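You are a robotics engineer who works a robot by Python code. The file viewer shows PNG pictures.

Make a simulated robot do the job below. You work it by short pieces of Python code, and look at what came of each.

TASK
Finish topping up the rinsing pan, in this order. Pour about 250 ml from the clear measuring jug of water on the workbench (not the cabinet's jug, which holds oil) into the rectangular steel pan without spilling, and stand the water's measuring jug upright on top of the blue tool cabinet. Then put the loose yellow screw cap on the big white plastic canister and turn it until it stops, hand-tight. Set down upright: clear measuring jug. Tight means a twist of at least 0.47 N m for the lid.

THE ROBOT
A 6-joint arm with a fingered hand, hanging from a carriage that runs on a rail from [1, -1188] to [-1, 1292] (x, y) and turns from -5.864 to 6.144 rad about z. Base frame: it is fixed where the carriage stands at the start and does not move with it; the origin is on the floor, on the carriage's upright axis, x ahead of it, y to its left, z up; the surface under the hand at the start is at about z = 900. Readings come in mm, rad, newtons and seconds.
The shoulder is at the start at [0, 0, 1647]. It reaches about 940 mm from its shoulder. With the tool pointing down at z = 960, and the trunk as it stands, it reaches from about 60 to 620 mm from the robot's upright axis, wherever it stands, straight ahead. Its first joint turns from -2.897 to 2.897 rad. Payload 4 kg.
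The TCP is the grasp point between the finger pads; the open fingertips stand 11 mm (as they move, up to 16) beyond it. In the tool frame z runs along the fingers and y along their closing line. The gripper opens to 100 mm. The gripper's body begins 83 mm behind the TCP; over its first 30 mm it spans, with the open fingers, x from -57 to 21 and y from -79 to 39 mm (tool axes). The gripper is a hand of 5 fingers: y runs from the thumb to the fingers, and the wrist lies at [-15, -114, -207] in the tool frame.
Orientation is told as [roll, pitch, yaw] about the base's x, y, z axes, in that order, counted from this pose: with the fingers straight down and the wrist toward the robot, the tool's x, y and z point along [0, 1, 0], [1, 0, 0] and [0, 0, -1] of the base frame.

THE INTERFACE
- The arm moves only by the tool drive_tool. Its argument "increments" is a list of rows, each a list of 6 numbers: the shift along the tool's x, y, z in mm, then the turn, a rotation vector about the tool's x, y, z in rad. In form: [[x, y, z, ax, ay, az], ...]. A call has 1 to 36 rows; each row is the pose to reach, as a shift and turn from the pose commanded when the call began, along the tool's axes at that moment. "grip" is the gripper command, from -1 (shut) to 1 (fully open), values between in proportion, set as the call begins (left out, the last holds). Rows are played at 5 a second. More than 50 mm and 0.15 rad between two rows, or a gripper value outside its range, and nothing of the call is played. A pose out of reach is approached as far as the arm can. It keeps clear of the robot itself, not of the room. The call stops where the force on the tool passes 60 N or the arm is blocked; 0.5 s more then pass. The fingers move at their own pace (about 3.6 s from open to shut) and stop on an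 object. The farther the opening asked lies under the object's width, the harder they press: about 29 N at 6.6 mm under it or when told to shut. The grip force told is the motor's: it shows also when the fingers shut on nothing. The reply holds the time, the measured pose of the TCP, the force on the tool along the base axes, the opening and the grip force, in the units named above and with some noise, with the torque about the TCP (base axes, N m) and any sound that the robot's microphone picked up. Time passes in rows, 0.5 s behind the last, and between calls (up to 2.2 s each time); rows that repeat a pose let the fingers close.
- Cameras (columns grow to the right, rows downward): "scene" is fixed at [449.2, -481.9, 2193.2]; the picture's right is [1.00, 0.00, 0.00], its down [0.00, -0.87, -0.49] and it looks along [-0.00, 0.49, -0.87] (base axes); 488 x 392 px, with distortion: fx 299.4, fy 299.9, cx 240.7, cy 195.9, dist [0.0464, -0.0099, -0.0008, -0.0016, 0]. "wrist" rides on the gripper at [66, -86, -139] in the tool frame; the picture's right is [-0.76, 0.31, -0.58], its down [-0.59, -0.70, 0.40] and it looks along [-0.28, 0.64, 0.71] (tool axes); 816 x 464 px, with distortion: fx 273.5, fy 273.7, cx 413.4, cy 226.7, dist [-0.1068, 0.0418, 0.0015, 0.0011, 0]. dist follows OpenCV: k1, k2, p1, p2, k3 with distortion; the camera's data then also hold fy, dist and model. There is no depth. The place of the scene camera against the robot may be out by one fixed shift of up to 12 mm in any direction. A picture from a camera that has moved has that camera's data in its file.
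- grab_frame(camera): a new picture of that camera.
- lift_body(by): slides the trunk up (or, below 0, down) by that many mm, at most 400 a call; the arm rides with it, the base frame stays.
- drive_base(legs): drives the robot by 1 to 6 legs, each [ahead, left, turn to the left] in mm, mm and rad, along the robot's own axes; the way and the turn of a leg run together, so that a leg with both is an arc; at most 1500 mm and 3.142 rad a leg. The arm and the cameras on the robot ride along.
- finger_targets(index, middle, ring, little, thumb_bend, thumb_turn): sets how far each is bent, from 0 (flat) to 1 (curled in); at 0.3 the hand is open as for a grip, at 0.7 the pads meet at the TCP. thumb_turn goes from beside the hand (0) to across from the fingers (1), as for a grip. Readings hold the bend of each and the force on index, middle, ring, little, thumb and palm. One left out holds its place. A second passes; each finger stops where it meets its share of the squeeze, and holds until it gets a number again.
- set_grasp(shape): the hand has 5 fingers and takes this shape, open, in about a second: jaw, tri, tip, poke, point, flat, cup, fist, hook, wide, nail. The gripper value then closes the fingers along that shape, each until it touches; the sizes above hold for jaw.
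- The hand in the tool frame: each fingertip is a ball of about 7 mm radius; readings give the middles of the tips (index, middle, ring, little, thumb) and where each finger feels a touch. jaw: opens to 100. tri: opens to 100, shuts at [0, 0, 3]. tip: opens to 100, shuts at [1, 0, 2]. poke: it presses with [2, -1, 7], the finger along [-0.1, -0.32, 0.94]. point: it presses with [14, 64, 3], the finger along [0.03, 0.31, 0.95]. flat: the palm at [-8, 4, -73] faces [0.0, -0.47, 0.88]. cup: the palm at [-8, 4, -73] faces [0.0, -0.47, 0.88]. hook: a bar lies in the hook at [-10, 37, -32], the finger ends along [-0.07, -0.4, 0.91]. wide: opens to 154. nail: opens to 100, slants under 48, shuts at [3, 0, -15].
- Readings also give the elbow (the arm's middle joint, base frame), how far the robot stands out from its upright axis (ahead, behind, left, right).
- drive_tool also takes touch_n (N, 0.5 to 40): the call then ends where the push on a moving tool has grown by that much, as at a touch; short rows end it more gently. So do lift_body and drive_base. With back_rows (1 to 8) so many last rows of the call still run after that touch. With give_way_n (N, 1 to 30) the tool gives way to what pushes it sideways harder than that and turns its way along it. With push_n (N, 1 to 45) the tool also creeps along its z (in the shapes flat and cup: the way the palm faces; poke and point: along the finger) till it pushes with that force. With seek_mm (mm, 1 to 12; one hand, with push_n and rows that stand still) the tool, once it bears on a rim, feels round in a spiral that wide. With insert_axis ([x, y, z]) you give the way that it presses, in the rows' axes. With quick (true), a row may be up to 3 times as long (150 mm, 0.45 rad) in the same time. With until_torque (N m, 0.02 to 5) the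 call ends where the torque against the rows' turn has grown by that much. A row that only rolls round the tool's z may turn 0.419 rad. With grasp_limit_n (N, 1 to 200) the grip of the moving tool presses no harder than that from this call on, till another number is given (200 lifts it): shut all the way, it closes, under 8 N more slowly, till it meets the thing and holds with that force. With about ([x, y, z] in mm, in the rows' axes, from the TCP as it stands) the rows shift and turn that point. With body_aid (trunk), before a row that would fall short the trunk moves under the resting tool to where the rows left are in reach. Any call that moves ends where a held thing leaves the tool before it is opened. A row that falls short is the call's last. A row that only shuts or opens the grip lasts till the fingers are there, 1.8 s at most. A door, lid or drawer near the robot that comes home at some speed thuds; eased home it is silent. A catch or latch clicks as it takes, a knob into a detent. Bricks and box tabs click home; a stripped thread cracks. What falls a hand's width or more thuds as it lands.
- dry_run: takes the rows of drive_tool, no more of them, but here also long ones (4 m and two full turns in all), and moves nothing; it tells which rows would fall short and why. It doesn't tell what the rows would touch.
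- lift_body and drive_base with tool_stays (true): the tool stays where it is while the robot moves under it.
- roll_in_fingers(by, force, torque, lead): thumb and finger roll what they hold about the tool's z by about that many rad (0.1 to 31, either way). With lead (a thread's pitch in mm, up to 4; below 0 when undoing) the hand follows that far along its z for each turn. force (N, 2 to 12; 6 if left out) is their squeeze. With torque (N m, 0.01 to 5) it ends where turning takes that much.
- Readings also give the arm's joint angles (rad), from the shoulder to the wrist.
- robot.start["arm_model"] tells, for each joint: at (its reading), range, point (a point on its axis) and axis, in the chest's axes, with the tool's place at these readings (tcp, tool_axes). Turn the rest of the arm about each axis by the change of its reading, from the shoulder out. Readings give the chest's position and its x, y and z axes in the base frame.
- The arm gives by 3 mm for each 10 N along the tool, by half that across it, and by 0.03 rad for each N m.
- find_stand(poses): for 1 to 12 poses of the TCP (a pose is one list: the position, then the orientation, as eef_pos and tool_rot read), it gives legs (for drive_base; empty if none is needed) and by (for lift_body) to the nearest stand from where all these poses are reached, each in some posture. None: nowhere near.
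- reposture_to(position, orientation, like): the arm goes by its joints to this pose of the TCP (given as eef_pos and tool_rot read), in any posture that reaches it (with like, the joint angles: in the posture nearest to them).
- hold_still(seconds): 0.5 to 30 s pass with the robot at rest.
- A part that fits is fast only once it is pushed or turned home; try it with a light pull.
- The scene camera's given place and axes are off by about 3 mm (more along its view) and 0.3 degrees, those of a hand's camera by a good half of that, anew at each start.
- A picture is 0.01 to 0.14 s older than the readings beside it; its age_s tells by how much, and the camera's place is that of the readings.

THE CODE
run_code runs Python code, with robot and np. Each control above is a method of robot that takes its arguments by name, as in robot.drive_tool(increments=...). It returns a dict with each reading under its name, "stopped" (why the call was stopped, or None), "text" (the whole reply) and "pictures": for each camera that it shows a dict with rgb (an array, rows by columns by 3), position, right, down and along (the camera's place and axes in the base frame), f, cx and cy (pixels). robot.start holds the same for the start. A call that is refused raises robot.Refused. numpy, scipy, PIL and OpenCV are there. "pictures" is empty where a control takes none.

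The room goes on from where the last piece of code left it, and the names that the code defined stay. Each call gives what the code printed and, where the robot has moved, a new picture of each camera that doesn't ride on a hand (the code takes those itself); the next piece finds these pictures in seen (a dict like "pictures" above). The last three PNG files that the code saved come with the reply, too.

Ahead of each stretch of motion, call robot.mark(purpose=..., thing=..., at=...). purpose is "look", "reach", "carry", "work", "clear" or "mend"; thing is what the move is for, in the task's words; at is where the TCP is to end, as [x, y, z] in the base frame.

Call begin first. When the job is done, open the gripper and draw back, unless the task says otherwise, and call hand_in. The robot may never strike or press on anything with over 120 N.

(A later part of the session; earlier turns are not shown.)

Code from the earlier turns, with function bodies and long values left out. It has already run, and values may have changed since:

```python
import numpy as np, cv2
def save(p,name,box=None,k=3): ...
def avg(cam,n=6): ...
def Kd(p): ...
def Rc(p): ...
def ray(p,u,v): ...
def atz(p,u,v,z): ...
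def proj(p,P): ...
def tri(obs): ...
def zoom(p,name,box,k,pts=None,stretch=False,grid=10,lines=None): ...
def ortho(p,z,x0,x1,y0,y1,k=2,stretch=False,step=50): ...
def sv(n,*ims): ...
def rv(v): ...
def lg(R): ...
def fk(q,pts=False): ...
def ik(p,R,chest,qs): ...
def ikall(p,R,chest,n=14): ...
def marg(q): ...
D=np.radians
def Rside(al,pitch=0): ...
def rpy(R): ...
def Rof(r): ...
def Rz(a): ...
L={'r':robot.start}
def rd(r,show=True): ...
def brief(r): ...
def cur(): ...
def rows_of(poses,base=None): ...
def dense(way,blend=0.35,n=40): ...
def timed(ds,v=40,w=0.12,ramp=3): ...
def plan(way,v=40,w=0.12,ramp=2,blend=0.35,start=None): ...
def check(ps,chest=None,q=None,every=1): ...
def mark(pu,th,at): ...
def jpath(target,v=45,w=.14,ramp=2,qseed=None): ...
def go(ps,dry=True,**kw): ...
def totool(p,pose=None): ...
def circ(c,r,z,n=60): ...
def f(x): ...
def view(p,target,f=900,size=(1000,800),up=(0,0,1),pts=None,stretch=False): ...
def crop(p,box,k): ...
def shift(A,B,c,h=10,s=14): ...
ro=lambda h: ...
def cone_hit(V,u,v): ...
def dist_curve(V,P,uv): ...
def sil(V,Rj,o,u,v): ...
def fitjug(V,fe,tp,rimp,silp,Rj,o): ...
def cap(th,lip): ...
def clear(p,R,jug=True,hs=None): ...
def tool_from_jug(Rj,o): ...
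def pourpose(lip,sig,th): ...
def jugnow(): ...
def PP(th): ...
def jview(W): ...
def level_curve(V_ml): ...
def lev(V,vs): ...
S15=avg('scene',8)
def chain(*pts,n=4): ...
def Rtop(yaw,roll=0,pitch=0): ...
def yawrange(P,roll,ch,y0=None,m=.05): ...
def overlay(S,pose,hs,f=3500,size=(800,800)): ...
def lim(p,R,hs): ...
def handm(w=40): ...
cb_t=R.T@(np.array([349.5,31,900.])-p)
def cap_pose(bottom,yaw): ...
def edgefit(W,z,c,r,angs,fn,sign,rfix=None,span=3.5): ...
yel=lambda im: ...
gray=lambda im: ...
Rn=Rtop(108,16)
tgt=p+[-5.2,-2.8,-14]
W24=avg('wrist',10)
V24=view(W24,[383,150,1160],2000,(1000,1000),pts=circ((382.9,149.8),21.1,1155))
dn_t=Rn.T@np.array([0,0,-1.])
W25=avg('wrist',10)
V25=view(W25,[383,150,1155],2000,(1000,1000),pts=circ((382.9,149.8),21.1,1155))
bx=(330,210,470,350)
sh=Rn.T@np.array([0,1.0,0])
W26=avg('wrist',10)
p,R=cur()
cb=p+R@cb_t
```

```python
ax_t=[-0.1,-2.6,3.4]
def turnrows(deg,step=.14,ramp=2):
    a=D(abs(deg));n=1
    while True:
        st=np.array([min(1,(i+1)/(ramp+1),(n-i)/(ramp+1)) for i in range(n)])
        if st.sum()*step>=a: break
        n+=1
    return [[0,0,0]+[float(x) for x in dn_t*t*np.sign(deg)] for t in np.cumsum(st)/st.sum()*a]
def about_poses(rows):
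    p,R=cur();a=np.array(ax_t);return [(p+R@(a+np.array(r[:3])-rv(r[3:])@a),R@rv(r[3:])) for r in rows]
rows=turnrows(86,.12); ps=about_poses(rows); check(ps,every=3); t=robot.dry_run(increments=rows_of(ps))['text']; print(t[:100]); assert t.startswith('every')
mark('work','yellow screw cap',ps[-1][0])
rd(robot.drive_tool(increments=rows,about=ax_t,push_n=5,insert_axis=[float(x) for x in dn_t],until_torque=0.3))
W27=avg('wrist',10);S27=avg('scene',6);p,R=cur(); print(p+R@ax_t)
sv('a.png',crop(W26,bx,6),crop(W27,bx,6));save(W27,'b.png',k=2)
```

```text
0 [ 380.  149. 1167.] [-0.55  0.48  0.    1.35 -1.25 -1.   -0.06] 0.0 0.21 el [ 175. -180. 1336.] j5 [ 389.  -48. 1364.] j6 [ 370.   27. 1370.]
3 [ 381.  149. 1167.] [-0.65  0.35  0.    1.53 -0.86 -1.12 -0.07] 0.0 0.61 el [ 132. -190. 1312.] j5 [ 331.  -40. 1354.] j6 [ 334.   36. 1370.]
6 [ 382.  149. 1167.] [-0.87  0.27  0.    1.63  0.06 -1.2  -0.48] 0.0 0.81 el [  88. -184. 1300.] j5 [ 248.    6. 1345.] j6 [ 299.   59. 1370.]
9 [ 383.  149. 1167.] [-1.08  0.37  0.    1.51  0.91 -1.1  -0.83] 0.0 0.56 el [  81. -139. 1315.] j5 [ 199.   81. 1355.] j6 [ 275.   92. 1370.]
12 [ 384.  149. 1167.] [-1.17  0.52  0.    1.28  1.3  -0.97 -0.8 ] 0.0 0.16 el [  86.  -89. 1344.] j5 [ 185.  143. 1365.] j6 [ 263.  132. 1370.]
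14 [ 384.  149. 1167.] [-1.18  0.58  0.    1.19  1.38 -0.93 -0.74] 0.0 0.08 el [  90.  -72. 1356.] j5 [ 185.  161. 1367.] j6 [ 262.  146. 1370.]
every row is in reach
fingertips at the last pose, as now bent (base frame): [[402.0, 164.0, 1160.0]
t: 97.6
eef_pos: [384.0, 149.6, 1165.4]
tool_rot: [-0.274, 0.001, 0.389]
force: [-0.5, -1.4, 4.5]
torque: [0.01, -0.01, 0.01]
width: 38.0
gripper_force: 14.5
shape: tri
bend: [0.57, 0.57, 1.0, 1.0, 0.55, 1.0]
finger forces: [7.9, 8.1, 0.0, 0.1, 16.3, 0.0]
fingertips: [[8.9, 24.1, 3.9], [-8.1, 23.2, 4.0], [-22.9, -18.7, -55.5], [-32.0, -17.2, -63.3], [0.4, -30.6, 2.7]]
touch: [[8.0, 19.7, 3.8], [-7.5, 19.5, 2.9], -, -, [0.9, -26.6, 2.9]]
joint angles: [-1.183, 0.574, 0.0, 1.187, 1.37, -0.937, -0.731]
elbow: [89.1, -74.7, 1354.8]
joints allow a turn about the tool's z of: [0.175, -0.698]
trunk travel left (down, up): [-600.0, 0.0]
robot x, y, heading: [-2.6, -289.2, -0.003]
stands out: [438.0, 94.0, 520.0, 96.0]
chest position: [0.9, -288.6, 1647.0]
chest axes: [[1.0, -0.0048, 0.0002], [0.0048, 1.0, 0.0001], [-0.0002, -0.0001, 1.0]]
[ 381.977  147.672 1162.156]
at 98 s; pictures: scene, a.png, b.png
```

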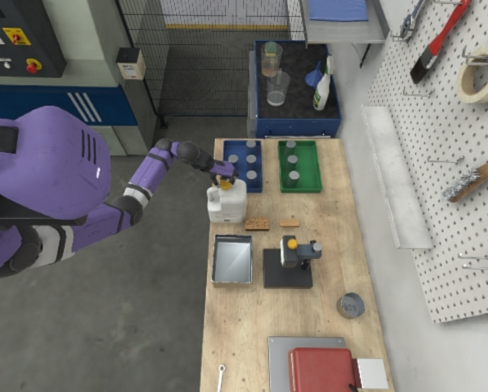

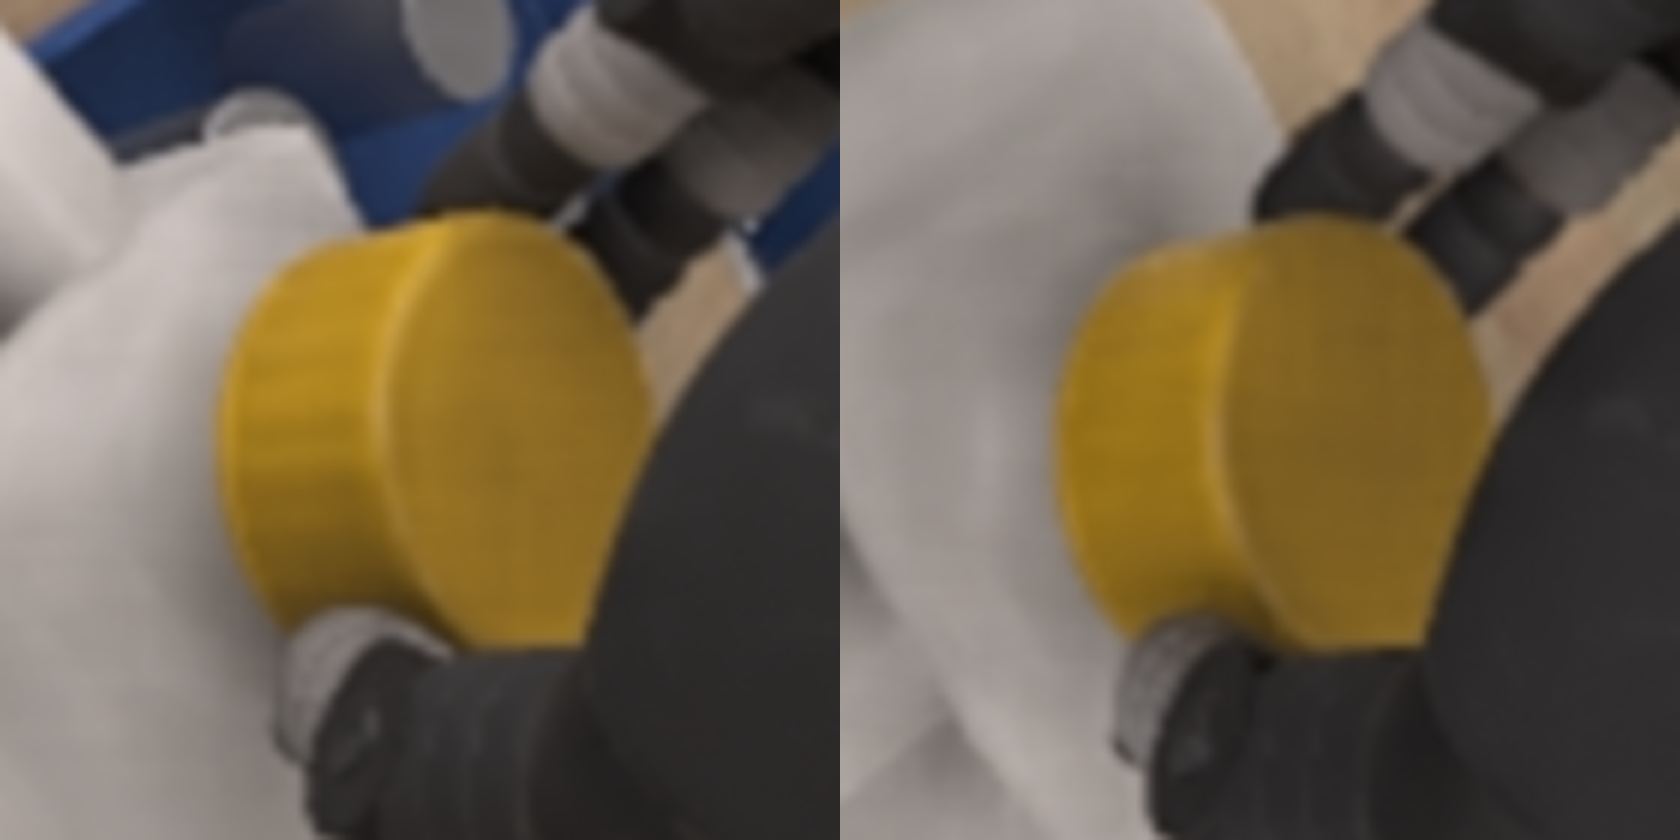

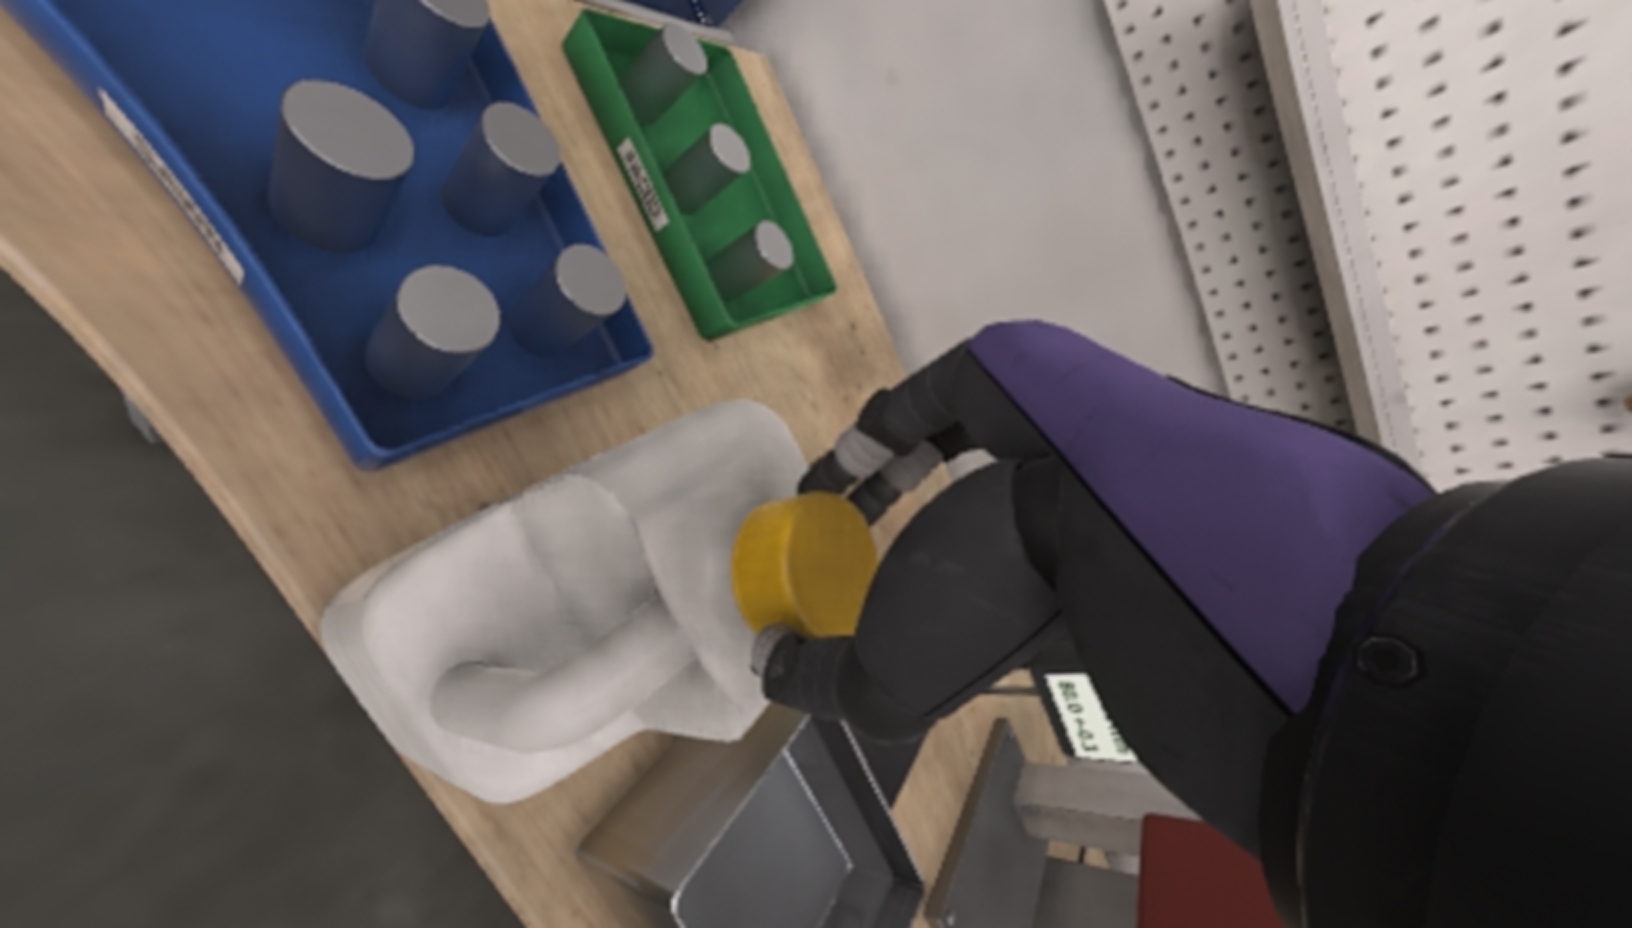

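```python
DN=[float(x) for x in dn_t]
def st(r):
    L['r']=r;p,R=cur();print(r['t'],'stop:',r['stopped'],'axis',(p+R@ax_t).round(1),'yaw',round(np.degrees(r['tool_rot'][2]),1),r['tool_rot'][:2],'F',r['force'],r.get('mean force'),'T',r['torque'],'w',r['width'],r['finger forces'],[r['fingertips'][i] for i in(0,1,4)],{k:v for k,v in r.items() if 'sound' in k or 'hear' in k});return r
def windback(yaw=108,up=1.2,lim=25):
    a=yaw-np.degrees(L['r']['tool_rot'][2]); u=[float(x) for x in -dn_t*up]
    rows=[u+[0,0,0]]*2+[u+r[3:] for r in turnrows(-a,.145,1)]
    mark('work','yellow screw cap',about_poses(rows)[-1][0])
    r=st(robot.drive_tool(increments=rows,about=ax_t,grip=0.18)); assert r['stopped'] is None
    W=avg('wrist',4)
    st(robot.drive_tool(increments=[[0,0,0,0,0,0]],grip=-1,grasp_limit_n=lim)); return W
def stroke(yaw=22,tq=.25,push=5,step=.12):
    rows=turnrows(np.degrees(L['r']['tool_rot'][2])-yaw,step); mark('work','yellow screw cap',about_poses(rows)[-1][0])
    return st(robot.drive_tool(increments=rows,about=ax_t,push_n=push,insert_axis=DN,until_torque=tq))
W28=windback(); W28b=avg('wrist',4)
if np.linalg.norm(L['r']['force'])<6 and L['r']['gripper_force']>15: stroke()
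W29=avg('wrist',6)
sv('a.png',crop(W28,bx,4),crop(W28b,bx,4),crop(W29,bx,4))
```

```text
100.8 stop: None axis [ 379.7  146.7 1161.8] yaw 107.7 [-0.277, 0.001] F [0.7, 0.1, -0.1] None T [0.01, 0.01, 0.01] w 60.2 [0.1, 0.1, 0.0, 0.0, 0.1, 0.0] [[8.9, 35.5, 4.0], [-8.3, 37.9, 4.1], [0.4, -38.5, 3.3]] {}
102.7 stop: None axis [ 379.3  148.2 1163.1] yaw 107.7 [-0.277, -0.002] F [-0.5, 0.7, -0.7] [-0.41, 0.96, 0.1] T [0.05, 0.02, 0.03] w 32.2 [9.4, 10.0, 0.0, 0.1, 17.7, 0.0] [[9.2, 21.7, 4.3], [-8.6, 23.2, 4.2], [0.5, -32.1, 2.6]] {}
106.1 stop: None axis [ 381.8  148.6 1160.7] yaw 22.3 [-0.281, -0.004] F [2.1, 3.8, 3.4] None T [0.02, 0.02, 0.05] w 32.4 [13.1, 14.4, 0.0, 0.0, 24.0, 0.0] [[8.6, 22.0, 4.5], [-9.7, 23.0, 4.7], [-1.0, -32.0, 2.8]] {}
at 106 s; pictures: scene, a.png
```

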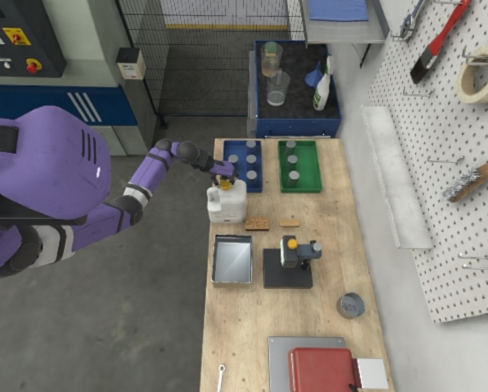

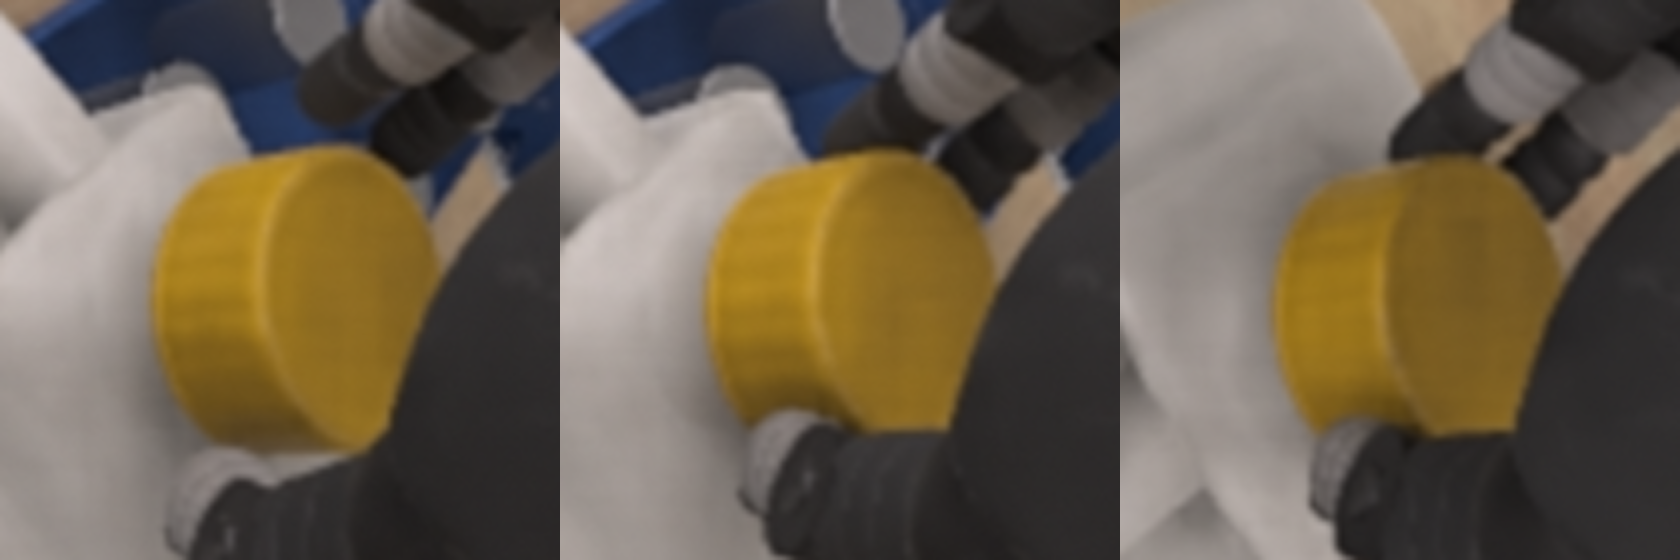

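```python
def cyc(**kw):
    global ax_t
    Wa=windback(lim=28); Wb=avg('wrist',4)
    ft=np.array(L['r']['fingertips']); old=ax_t; ax_t=[-0.1,float((ft[0,1]+ft[1,1])/4+ft[4,1]/2+0.9),3.4]; print(ax_t)
    if np.linalg.norm(L['r']['force'])<6 and L['r']['gripper_force']>15: stroke(**kw)
    Wc=avg('wrist',6); sv('a.png',crop(Wa,bx,4),crop(Wb,bx,4),crop(Wc,bx,4)); return Wc
W30=cyc()
```

```text
109.3 stop: None axis [ 381.1  146.3 1159.3] yaw 107.7 [-0.279, 0.001] F [0.4, -1.1, -0.6] None T [-0.02, 0.01, 0.0] w 60.9 [0.1, 0.0, 0.1, 0.1, 0.1, 0.0] [[8.8, 37.0, 4.2], [-8.7, 36.5, 4.4], [-0.1, -38.2, 3.0]] {}
111.8 stop: None axis [ 380.5  146.9 1159.9] yaw 107.6 [-0.276, 0.0] F [-1.9, 1.3, 0.1] [-0.3, 0.79, -0.1] T [-0.02, 0.0, -0.02] w 33.2 [12.0, 11.2, 0.0, 0.1, 23.1, 0.1] [[10.5, 22.5, 3.9], [-9.9, 23.0, 4.1], [0.5, -31.5, 2.8]] {}
[-0.1, -3.475, 3.4]
115.3 stop: None axis [ 380.9  147.8 1158. ] yaw 22.6 [-0.274, -0.002] F [-1.4, 0.1, 4.0] None T [0.04, 0.01, 0.23] w 29.3 [16.3, 13.7, 0.1, 0.0, 30.4, 0.0] [[9.2, 21.1, 3.5], [-8.7, 21.8, 4.5], [-2.3, -31.4, 3.2]] {}
at 115 s; pictures: scene, a.png
```

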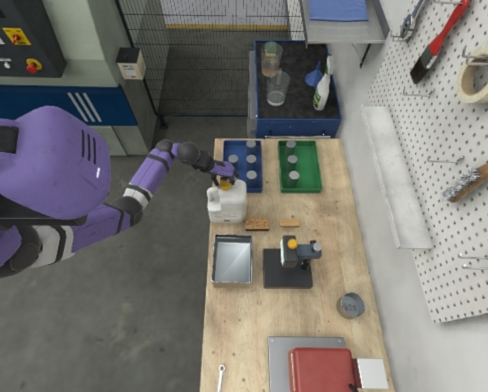

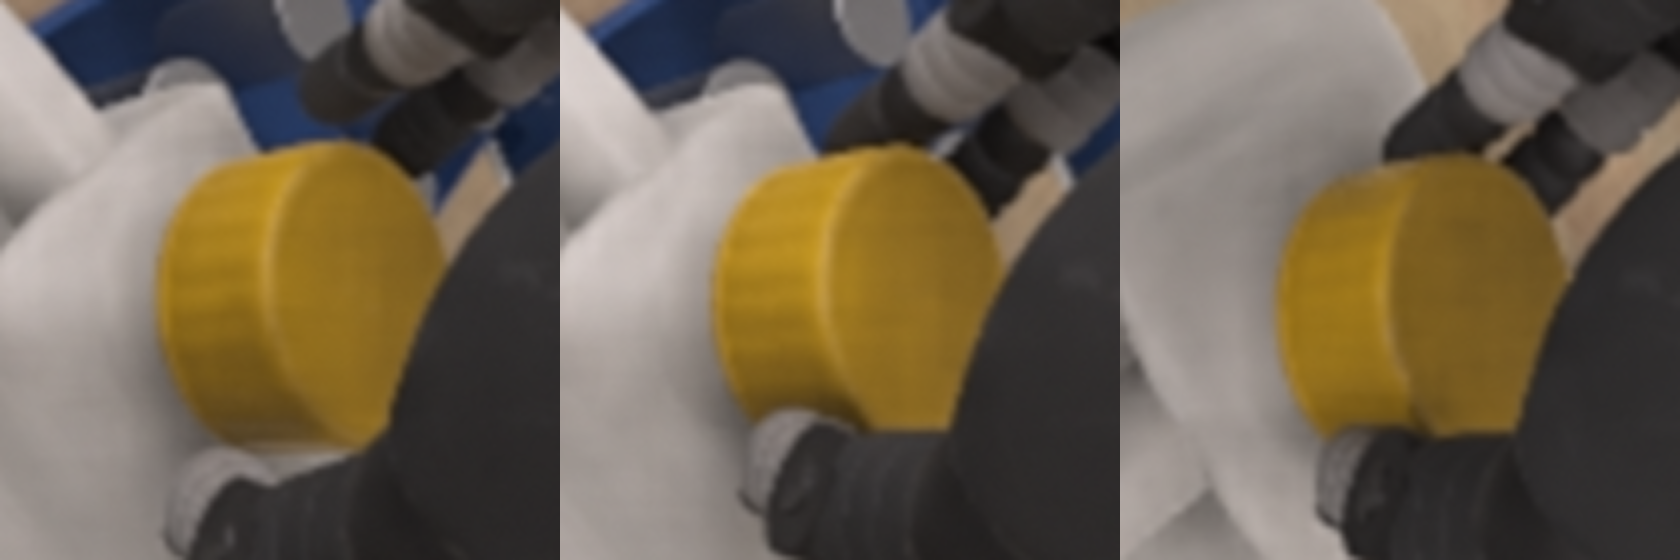

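```python
S30=avg('scene',6)
W31=windback(yaw=85,up=2.2,lim=200)
ft=np.array(L['r']['fingertips']); ax_t=[-0.1,float((ft[0,1]+ft[1,1])/4+ft[4,1]/2+0.9),3.4]; print(ax_t,L['r']['gripper_force'])
r=stroke(yaw=50,tq=.62,push=8,step=.045); print(r['text'])
W32=avg('wrist',6);S32=avg('scene',8)
b2=(195,165,260,240);sv('a.png',crop(S15,b2,8),crop(S30,b2,8),crop(S32,b2,8)); save(W32,'b.png',k=2)
```

```text
118.0 stop: None axis [ 382.8  144.5 1157.8] yaw 84.7 [-0.282, -0.004] F [-1.1, 0.7, 0.1] None T [-0.03, -0.04, 0.01] w 61.6 [0.0, 0.0, 0.1, 0.1, 0.0, 0.1] [[9.1, 37.5, 4.5], [-8.9, 36.7, 3.5], [-0.1, -37.8, 3.1]] {}
120.1 stop: None axis [ 381.5  146.5 1157.7] yaw 84.6 [-0.279, -0.003] F [-1.9, 0.8, 0.8] [0.12, 0.49, 0.24] T [-0.12, 0.05, 0.05] w 33.0 [12.6, 12.1, 0.1, 0.0, 24.1, 0.0] [[9.4, 22.5, 3.8], [-10.0, 22.6, 3.7], [-0.7, -32.3, 3.0]] {}
[-0.1, -3.9749999999999983, 3.4] 24.6
125.8 stop: None axis [ 382.2  148.  1157.8] yaw 50.5 [-0.277, -0.003] F [1.0, -0.9, 8.9] None T [-0.05, 0.15, 0.49] w 26.1 [19.2, 16.3, 0.1, 0.1, 30.2, 0.1] [[9.6, 20.7, 4.5], [-8.3, 20.6, 4.5], [-1.0, -33.4, 2.7]] {}
t: 125.8
eef_pos: [383.9, 151.7, 1161.1]
tool_rot: [-0.277, -0.003, 0.882]
force: [1.0, -0.9, 8.9]
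torque: [-0.05, 0.15, 0.49]
width: 26.1
gripper_force: 29.3
shape: tri
bend: [0.58, 0.58, 1.0, 1.0, 0.58, 1.0]
finger forces: [19.2, 16.3, 0.1, 0.1, 30.2, 0.1]
fingertips: [[9.6, 20.7, 4.5], [-8.3, 20.6, 4.5], [-22.9, -19.1, -55.4], [-31.9, -16.7, -64.0], [-1.0, -33.4, 2.7]]
touch: [[9.2, 16.7, 5.5], [-7.6, 18.4, 3.9], -, -, [0.3, -28.5, 3.9]]
joint angles: [-1.056, 0.351, 0.0, 1.513, 0.784, -1.112, -0.759]
elbow: [78.9, -148.0, 1310.6]
joints allow a turn about the tool's z of: [0.873, -0.175]
trunk travel left (down, up): [-600.0, 0.0]
robot x, y, heading: [-2.6, -289.2, -0.003]
stands out: [425.0, 96.0, 497.0, 96.0]
chest position: [1.1, -288.4, 1647.0]
chest axes: [[1.0, -0.0048, 0.0004], [0.0048, 1.0, 0.0003], [-0.0004, -0.0003, 1.0]]
at 126 s; pictures: scene, a.png, b.png
```

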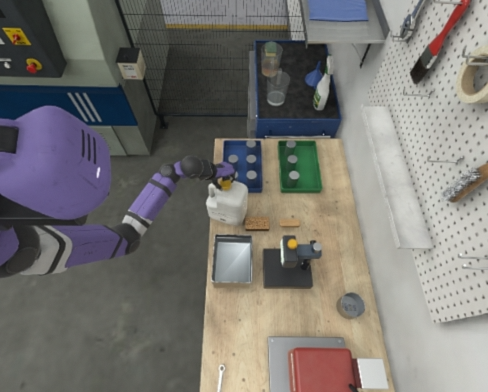

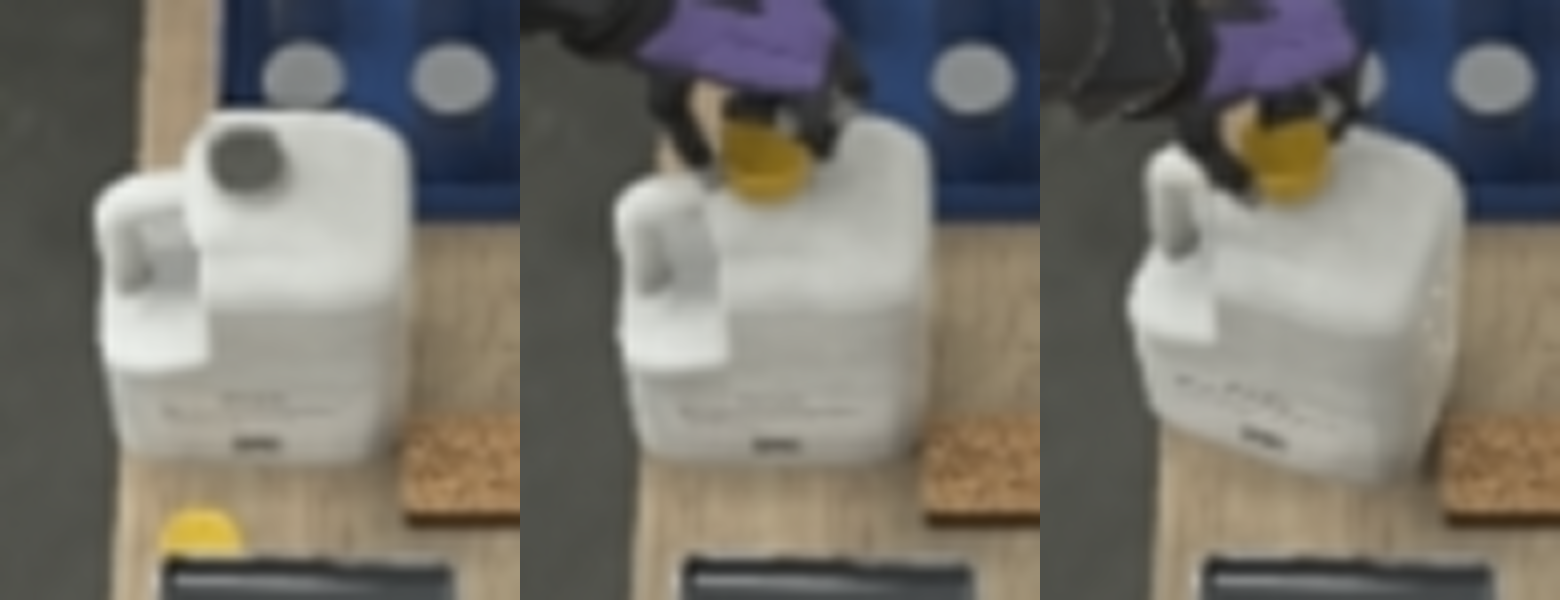

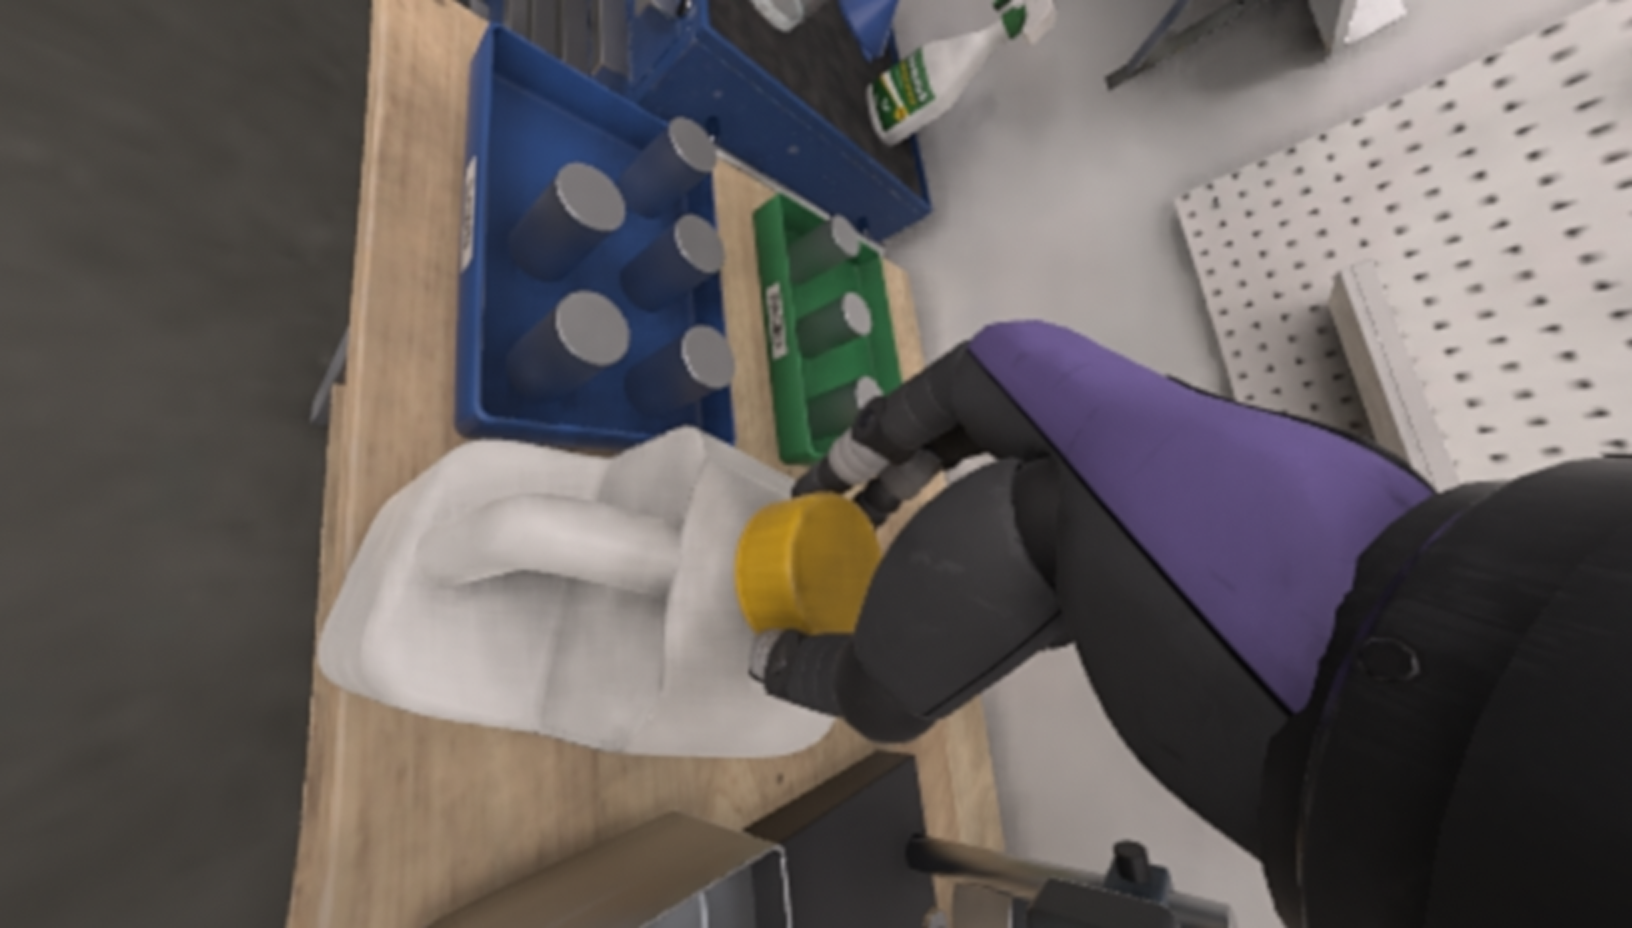

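```python
ax_t=[0.0,-5.0,3.5]
rows=[[0,0,0,0,0,0]]*4+turnrows(7,.025,1)+[turnrows(7,.025,1)[-1]]*2
mark('work','yellow screw cap',about_poses(rows)[-1][0])
r=st(robot.drive_tool(increments=rows,about=ax_t,push_n=21,insert_axis=DN,until_torque=0.25)); print(r['text'])
W33=avg('wrist',6);S33=avg('scene',8)
sv('a.png',crop(S15,b2,8),crop(S32,b2,8),crop(S33,b2,8)); sv('b.png',crop(W32,bx,6),crop(W33,bx,6))
sv('c.png',ortho(W32,902,260,500,40,280,3,False,20),ortho(W33,902,260,500,40,280,3,False,20))
```

```text
128.4 stop: None axis [ 379.4  148.6 1154.8] yaw 43.3 [-0.272, -0.011] F [-5.1, 0.0, 19.3] [-6.27, -0.88, 21.68] T [0.08, -0.01, 0.1] w 25.9 [17.2, 17.3, 0.0, 0.1, 33.9, 0.0] [[10.5, 19.0, 3.6], [-8.3, 20.6, 4.5], [-5.9, -32.8, 2.6]] {}
t: 128.4
eef_pos: [382.4, 152.7, 1158.2]
tool_rot: [-0.272, -0.011, 0.755]
force: [-5.1, 0.0, 19.3]
mean force: [-6.27, -0.88, 21.68]
torque: [0.08, -0.01, 0.1]
width: 25.9
gripper_force: 28.7
shape: tri
bend: [0.6, 0.59, 1.0, 1.0, 0.58, 1.0]
finger forces: [17.2, 17.3, 0.0, 0.1, 33.9, 0.0]
fingertips: [[10.5, 19.0, 3.6], [-8.3, 20.6, 4.5], [-22.9, -19.1, -55.4], [-31.9, -16.7, -64.0], [-5.9, -32.8, 2.6]]
touch: [[9.6, 14.5, 2.8], [-6.9, 16.6, 4.4], -, -, [-5.9, -30.0, 3.4]]
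joint angles: [-1.107, 0.396, 0.0, 1.44, 0.965, -1.051, -0.768]
elbow: [80.2, -129.7, 1319.8]
joints allow a turn about the tool's z of: [1.047, -0.349]
trunk travel left (down, up): [-600.0, 0.0]
robot x, y, heading: [-2.6, -289.2, -0.003]
stands out: [428.0, 95.0, 501.0, 95.0]
chest position: [0.1, -288.6, 1647.1]
chest axes: [[1.0, -0.0047, 0.0002], [0.0047, 1.0, 0.001], [-0.0002, -0.001, 1.0]]
at 128 s; pictures: scene, a.png, b.png, c.png
```

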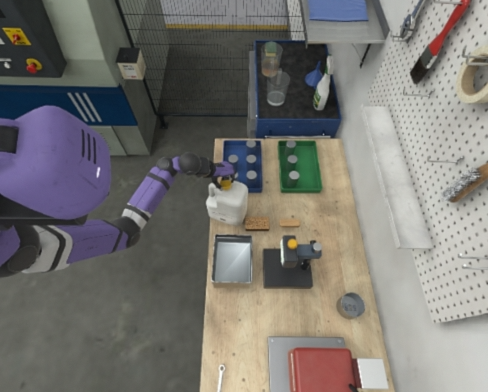

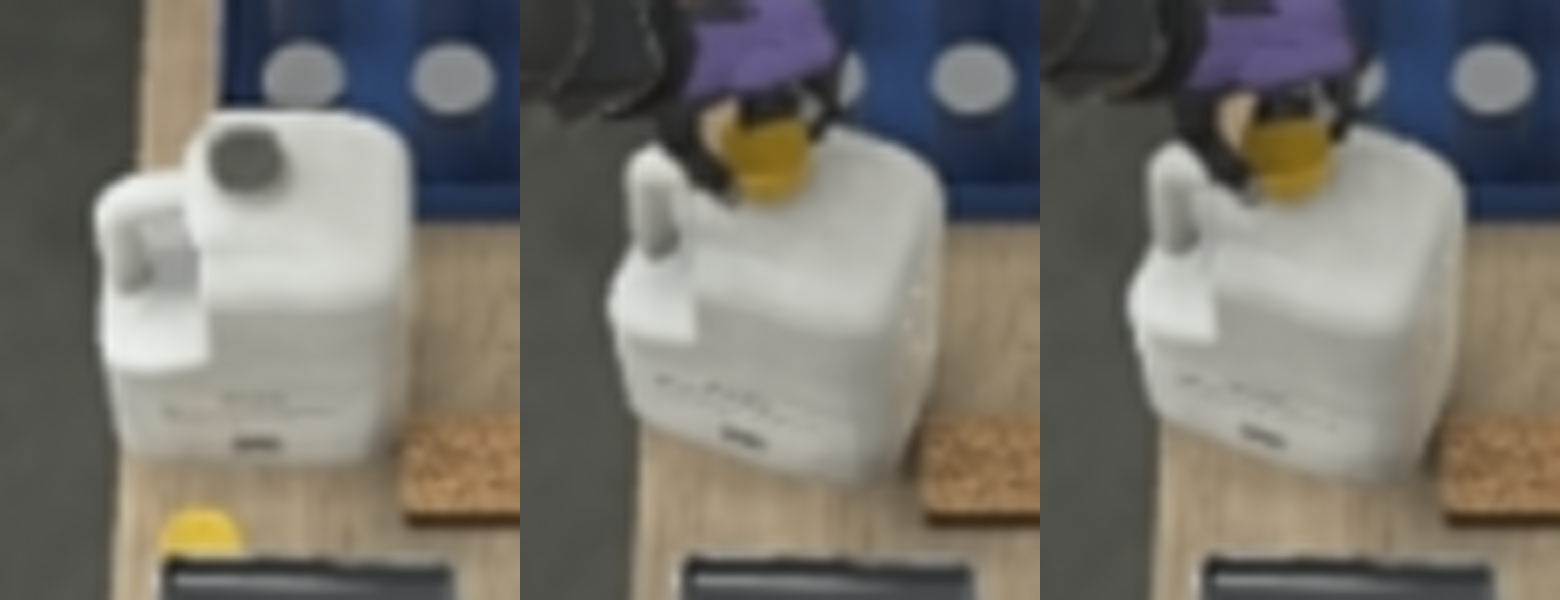

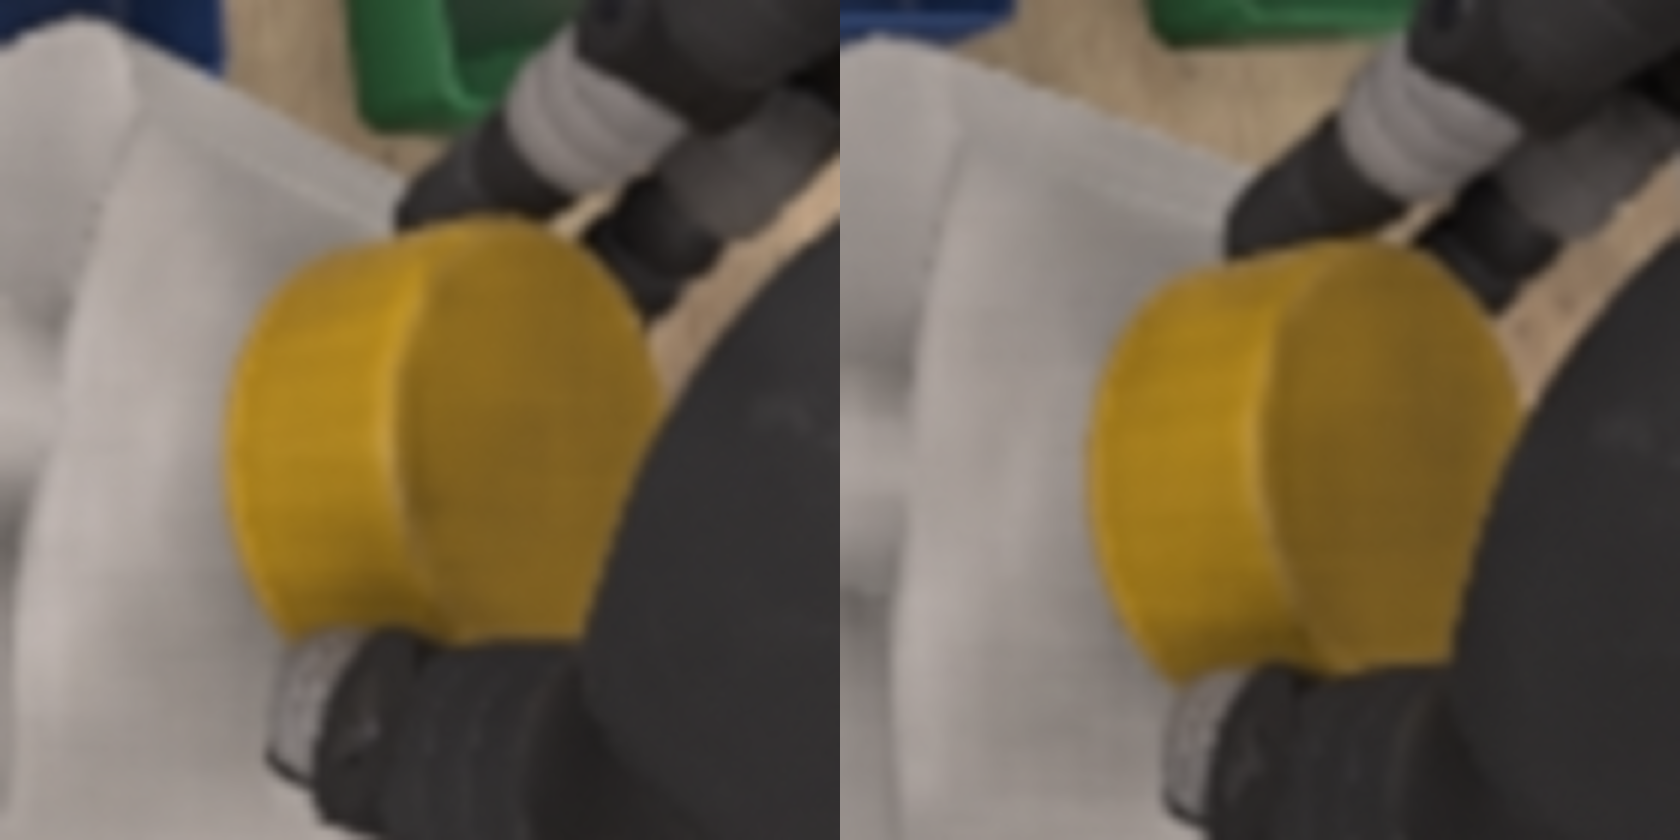

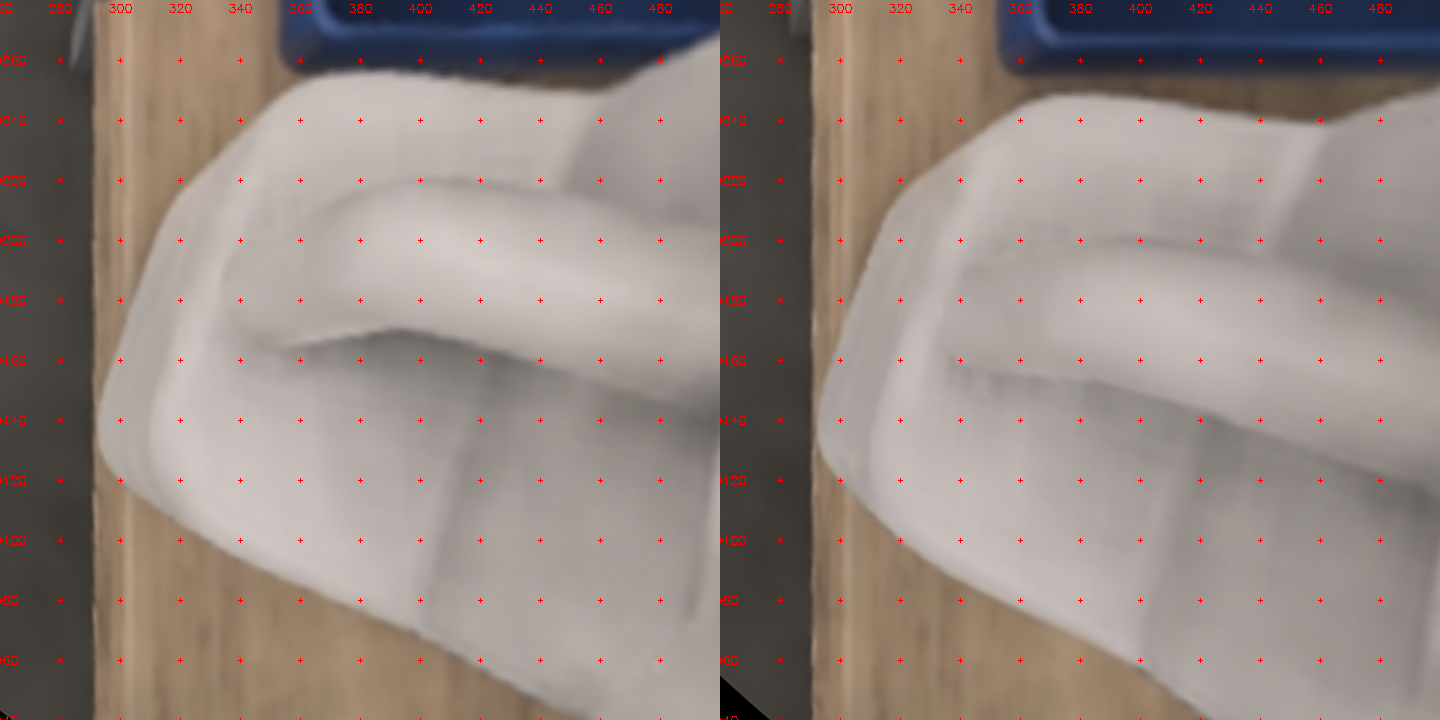

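```python
p,R=cur(); Ft=R.T@np.array([-5.5,-.5,20.5]); pc=p-R@(Ft*np.array([.15,.15,.3]))
Rq=Rtop(48,-10); ax_t=[-1.5,-2.8,3.4]; AXP=np.array([380.8,147,1160.5]); pq=AXP-Rq@ax_t
p1=AXP-R@np.array([0,-2.8,3.4])
ps=[((pc+p)/2,R),(p,R),(p+[0,0,1],R),((p+p1)/2,R)]+plan([(pq,Rq)],10,.11,ramp=1,start=(p1,R)); check(ps,every=3)
rows=rows_of(ps,(pc,R)); t=robot.dry_run(increments=rows)['text']; assert t.startswith('every'),t
mark('mend','yellow screw cap',pq)
st(robot.drive_tool(increments=rows,grip=0.22))
W34=avg('wrist',8); p,R=cur()
print(edgefit(W34,1148,(382,148),23,range(110,220,5),yel,-1,23.2),W34['position'],R.T@(AXP-p))
sv('a.png',view(W34,[381,147,1155],1600,(900,900))['rgb'])
```

```text
0 [ 383.  152. 1155.] [-1.1   0.39  0.    1.44  0.95 -1.05 -0.76] 0.0 0.51 el [  80. -131. 1318.] j5 [ 193.   93. 1346.] j6 [ 270.  103. 1357.]
3 [ 382.  151. 1161.] [-1.1   0.39  0.    1.45  0.99 -1.06 -0.79] 0.0 0.48 el [  80. -130. 1319.] j5 [ 192.   94. 1351.] j6 [ 269.  101. 1363.]
6 [ 382.  150. 1164.] [-0.91  0.31  0.    1.59  0.34 -1.23 -0.26] 0.0 0.77 el [  90. -172. 1304.] j5 [ 242.   25. 1348.] j6 [ 305.   65. 1371.]
9 [ 382.  150. 1164.] [-0.64  0.34  0.    1.53 -0.69 -1.16  0.59] 0.0 0.78 el [ 127. -193. 1310.] j5 [ 327.  -43. 1348.] j6 [ 343.   31. 1365.]
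130.9 stop: None axis [ 381.4  143.5 1157.5] yaw 47.6 [0.164, 0.011] F [0.0, -0.6, -0.4] None T [-0.05, 0.0, 0.0] w 60.2 [0.0, 0.0, 0.0, 0.0, 0.0, 0.0] [[8.4, 37.7, 4.1], [-8.8, 38.3, 4.1], [0.3, -38.2, 3.0]] {}
(array([383.04, 148.41,  23.  ]), np.float64(0.13)) [ 293.2  111.6 1309.5] [ 1.744 -0.618  0.904]
at 131 s; pictures: scene, a.png
```

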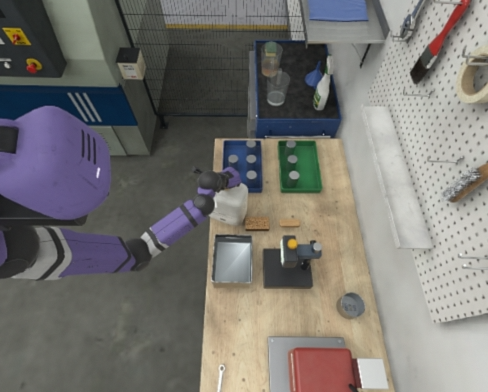

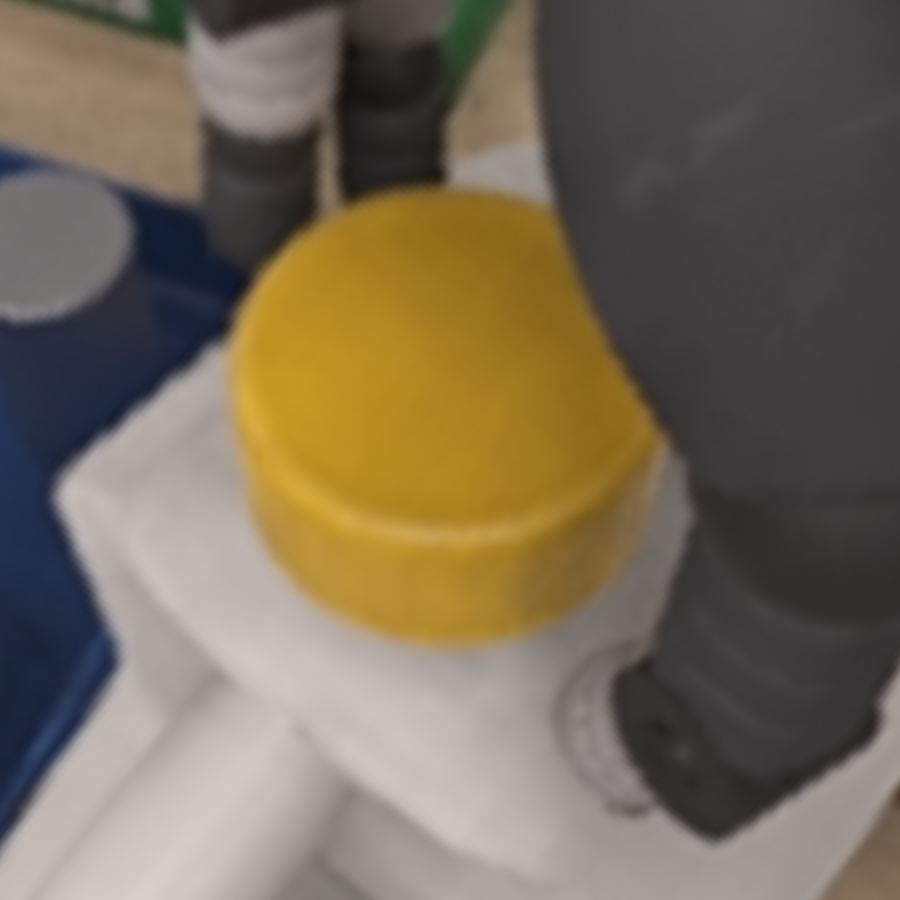

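```python
p,R=cur(); dn_t=Rq.T@np.array([0,0,-1.]); DN=[float(x) for x in dn_t]
row=[float(x) for x in np.r_[R.T@np.array([-.4,4.8,3]),0,0,0]]
mark('work','yellow screw cap',p+[0,5,3])
st(robot.drive_tool(increments=[row]*12,grip=-1)); print(L['r']['gripper_force'],L['r'].get('touch'))
if L['r']['gripper_force']>18 and np.linalg.norm(L['r']['force'])<6:
    ax_t=[-1.0,-4.3,3.4]
    rows=[[0,0,0,0,0,0]]*3+turnrows(11,.03,1)
    r=st(robot.drive_tool(increments=rows,about=ax_t,push_n=16,insert_axis=DN,until_torque=0.6)); print(r.get('touch'))
W35=avg('wrist',6);S35=avg('scene',8)
sv('c.png',ortho(W33,902,260,500,40,280,3,False,20),ortho(W35,902,260,500,40,280,3,False,20))
```

```text
133.4 stop: None axis [ 379.8  147.8 1159.7] yaw 47.6 [0.166, 0.012] F [-0.7, -1.2, 0.2] [-0.62, -0.17, 0.12] T [0.02, 0.01, 0.0] w 32.8 [12.7, 15.0, 0.1, 0.1, 29.7, 0.0] [[10.0, 21.6, 3.9], [-8.7, 25.3, 2.9], [-0.4, -29.3, 3.7]] {}
28.8 [[7.7, 18.4, 3.8], [-9.5, 21.0, 4.2], None, None, [0.7, -25.2, 2.8]]
136.6 stop: None axis [ 379.5  149.8 1158. ] yaw 37.5 [0.17, 0.004] F [-5.6, 3.6, 14.9] None T [-0.15, 0.14, 0.23] w 32.2 [13.2, 17.4, 0.1, 0.0, 31.6, 0.0] [[9.9, 21.2, 4.1], [-8.1, 24.8, 3.8], [-3.7, -30.3, 2.8]] {}
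[[8.7, 17.0, 3.1], [-8.1, 20.2, 4.7], None, None, [-3.8, -26.1, 3.5]]
at 137 s; pictures: scene, c.png
```

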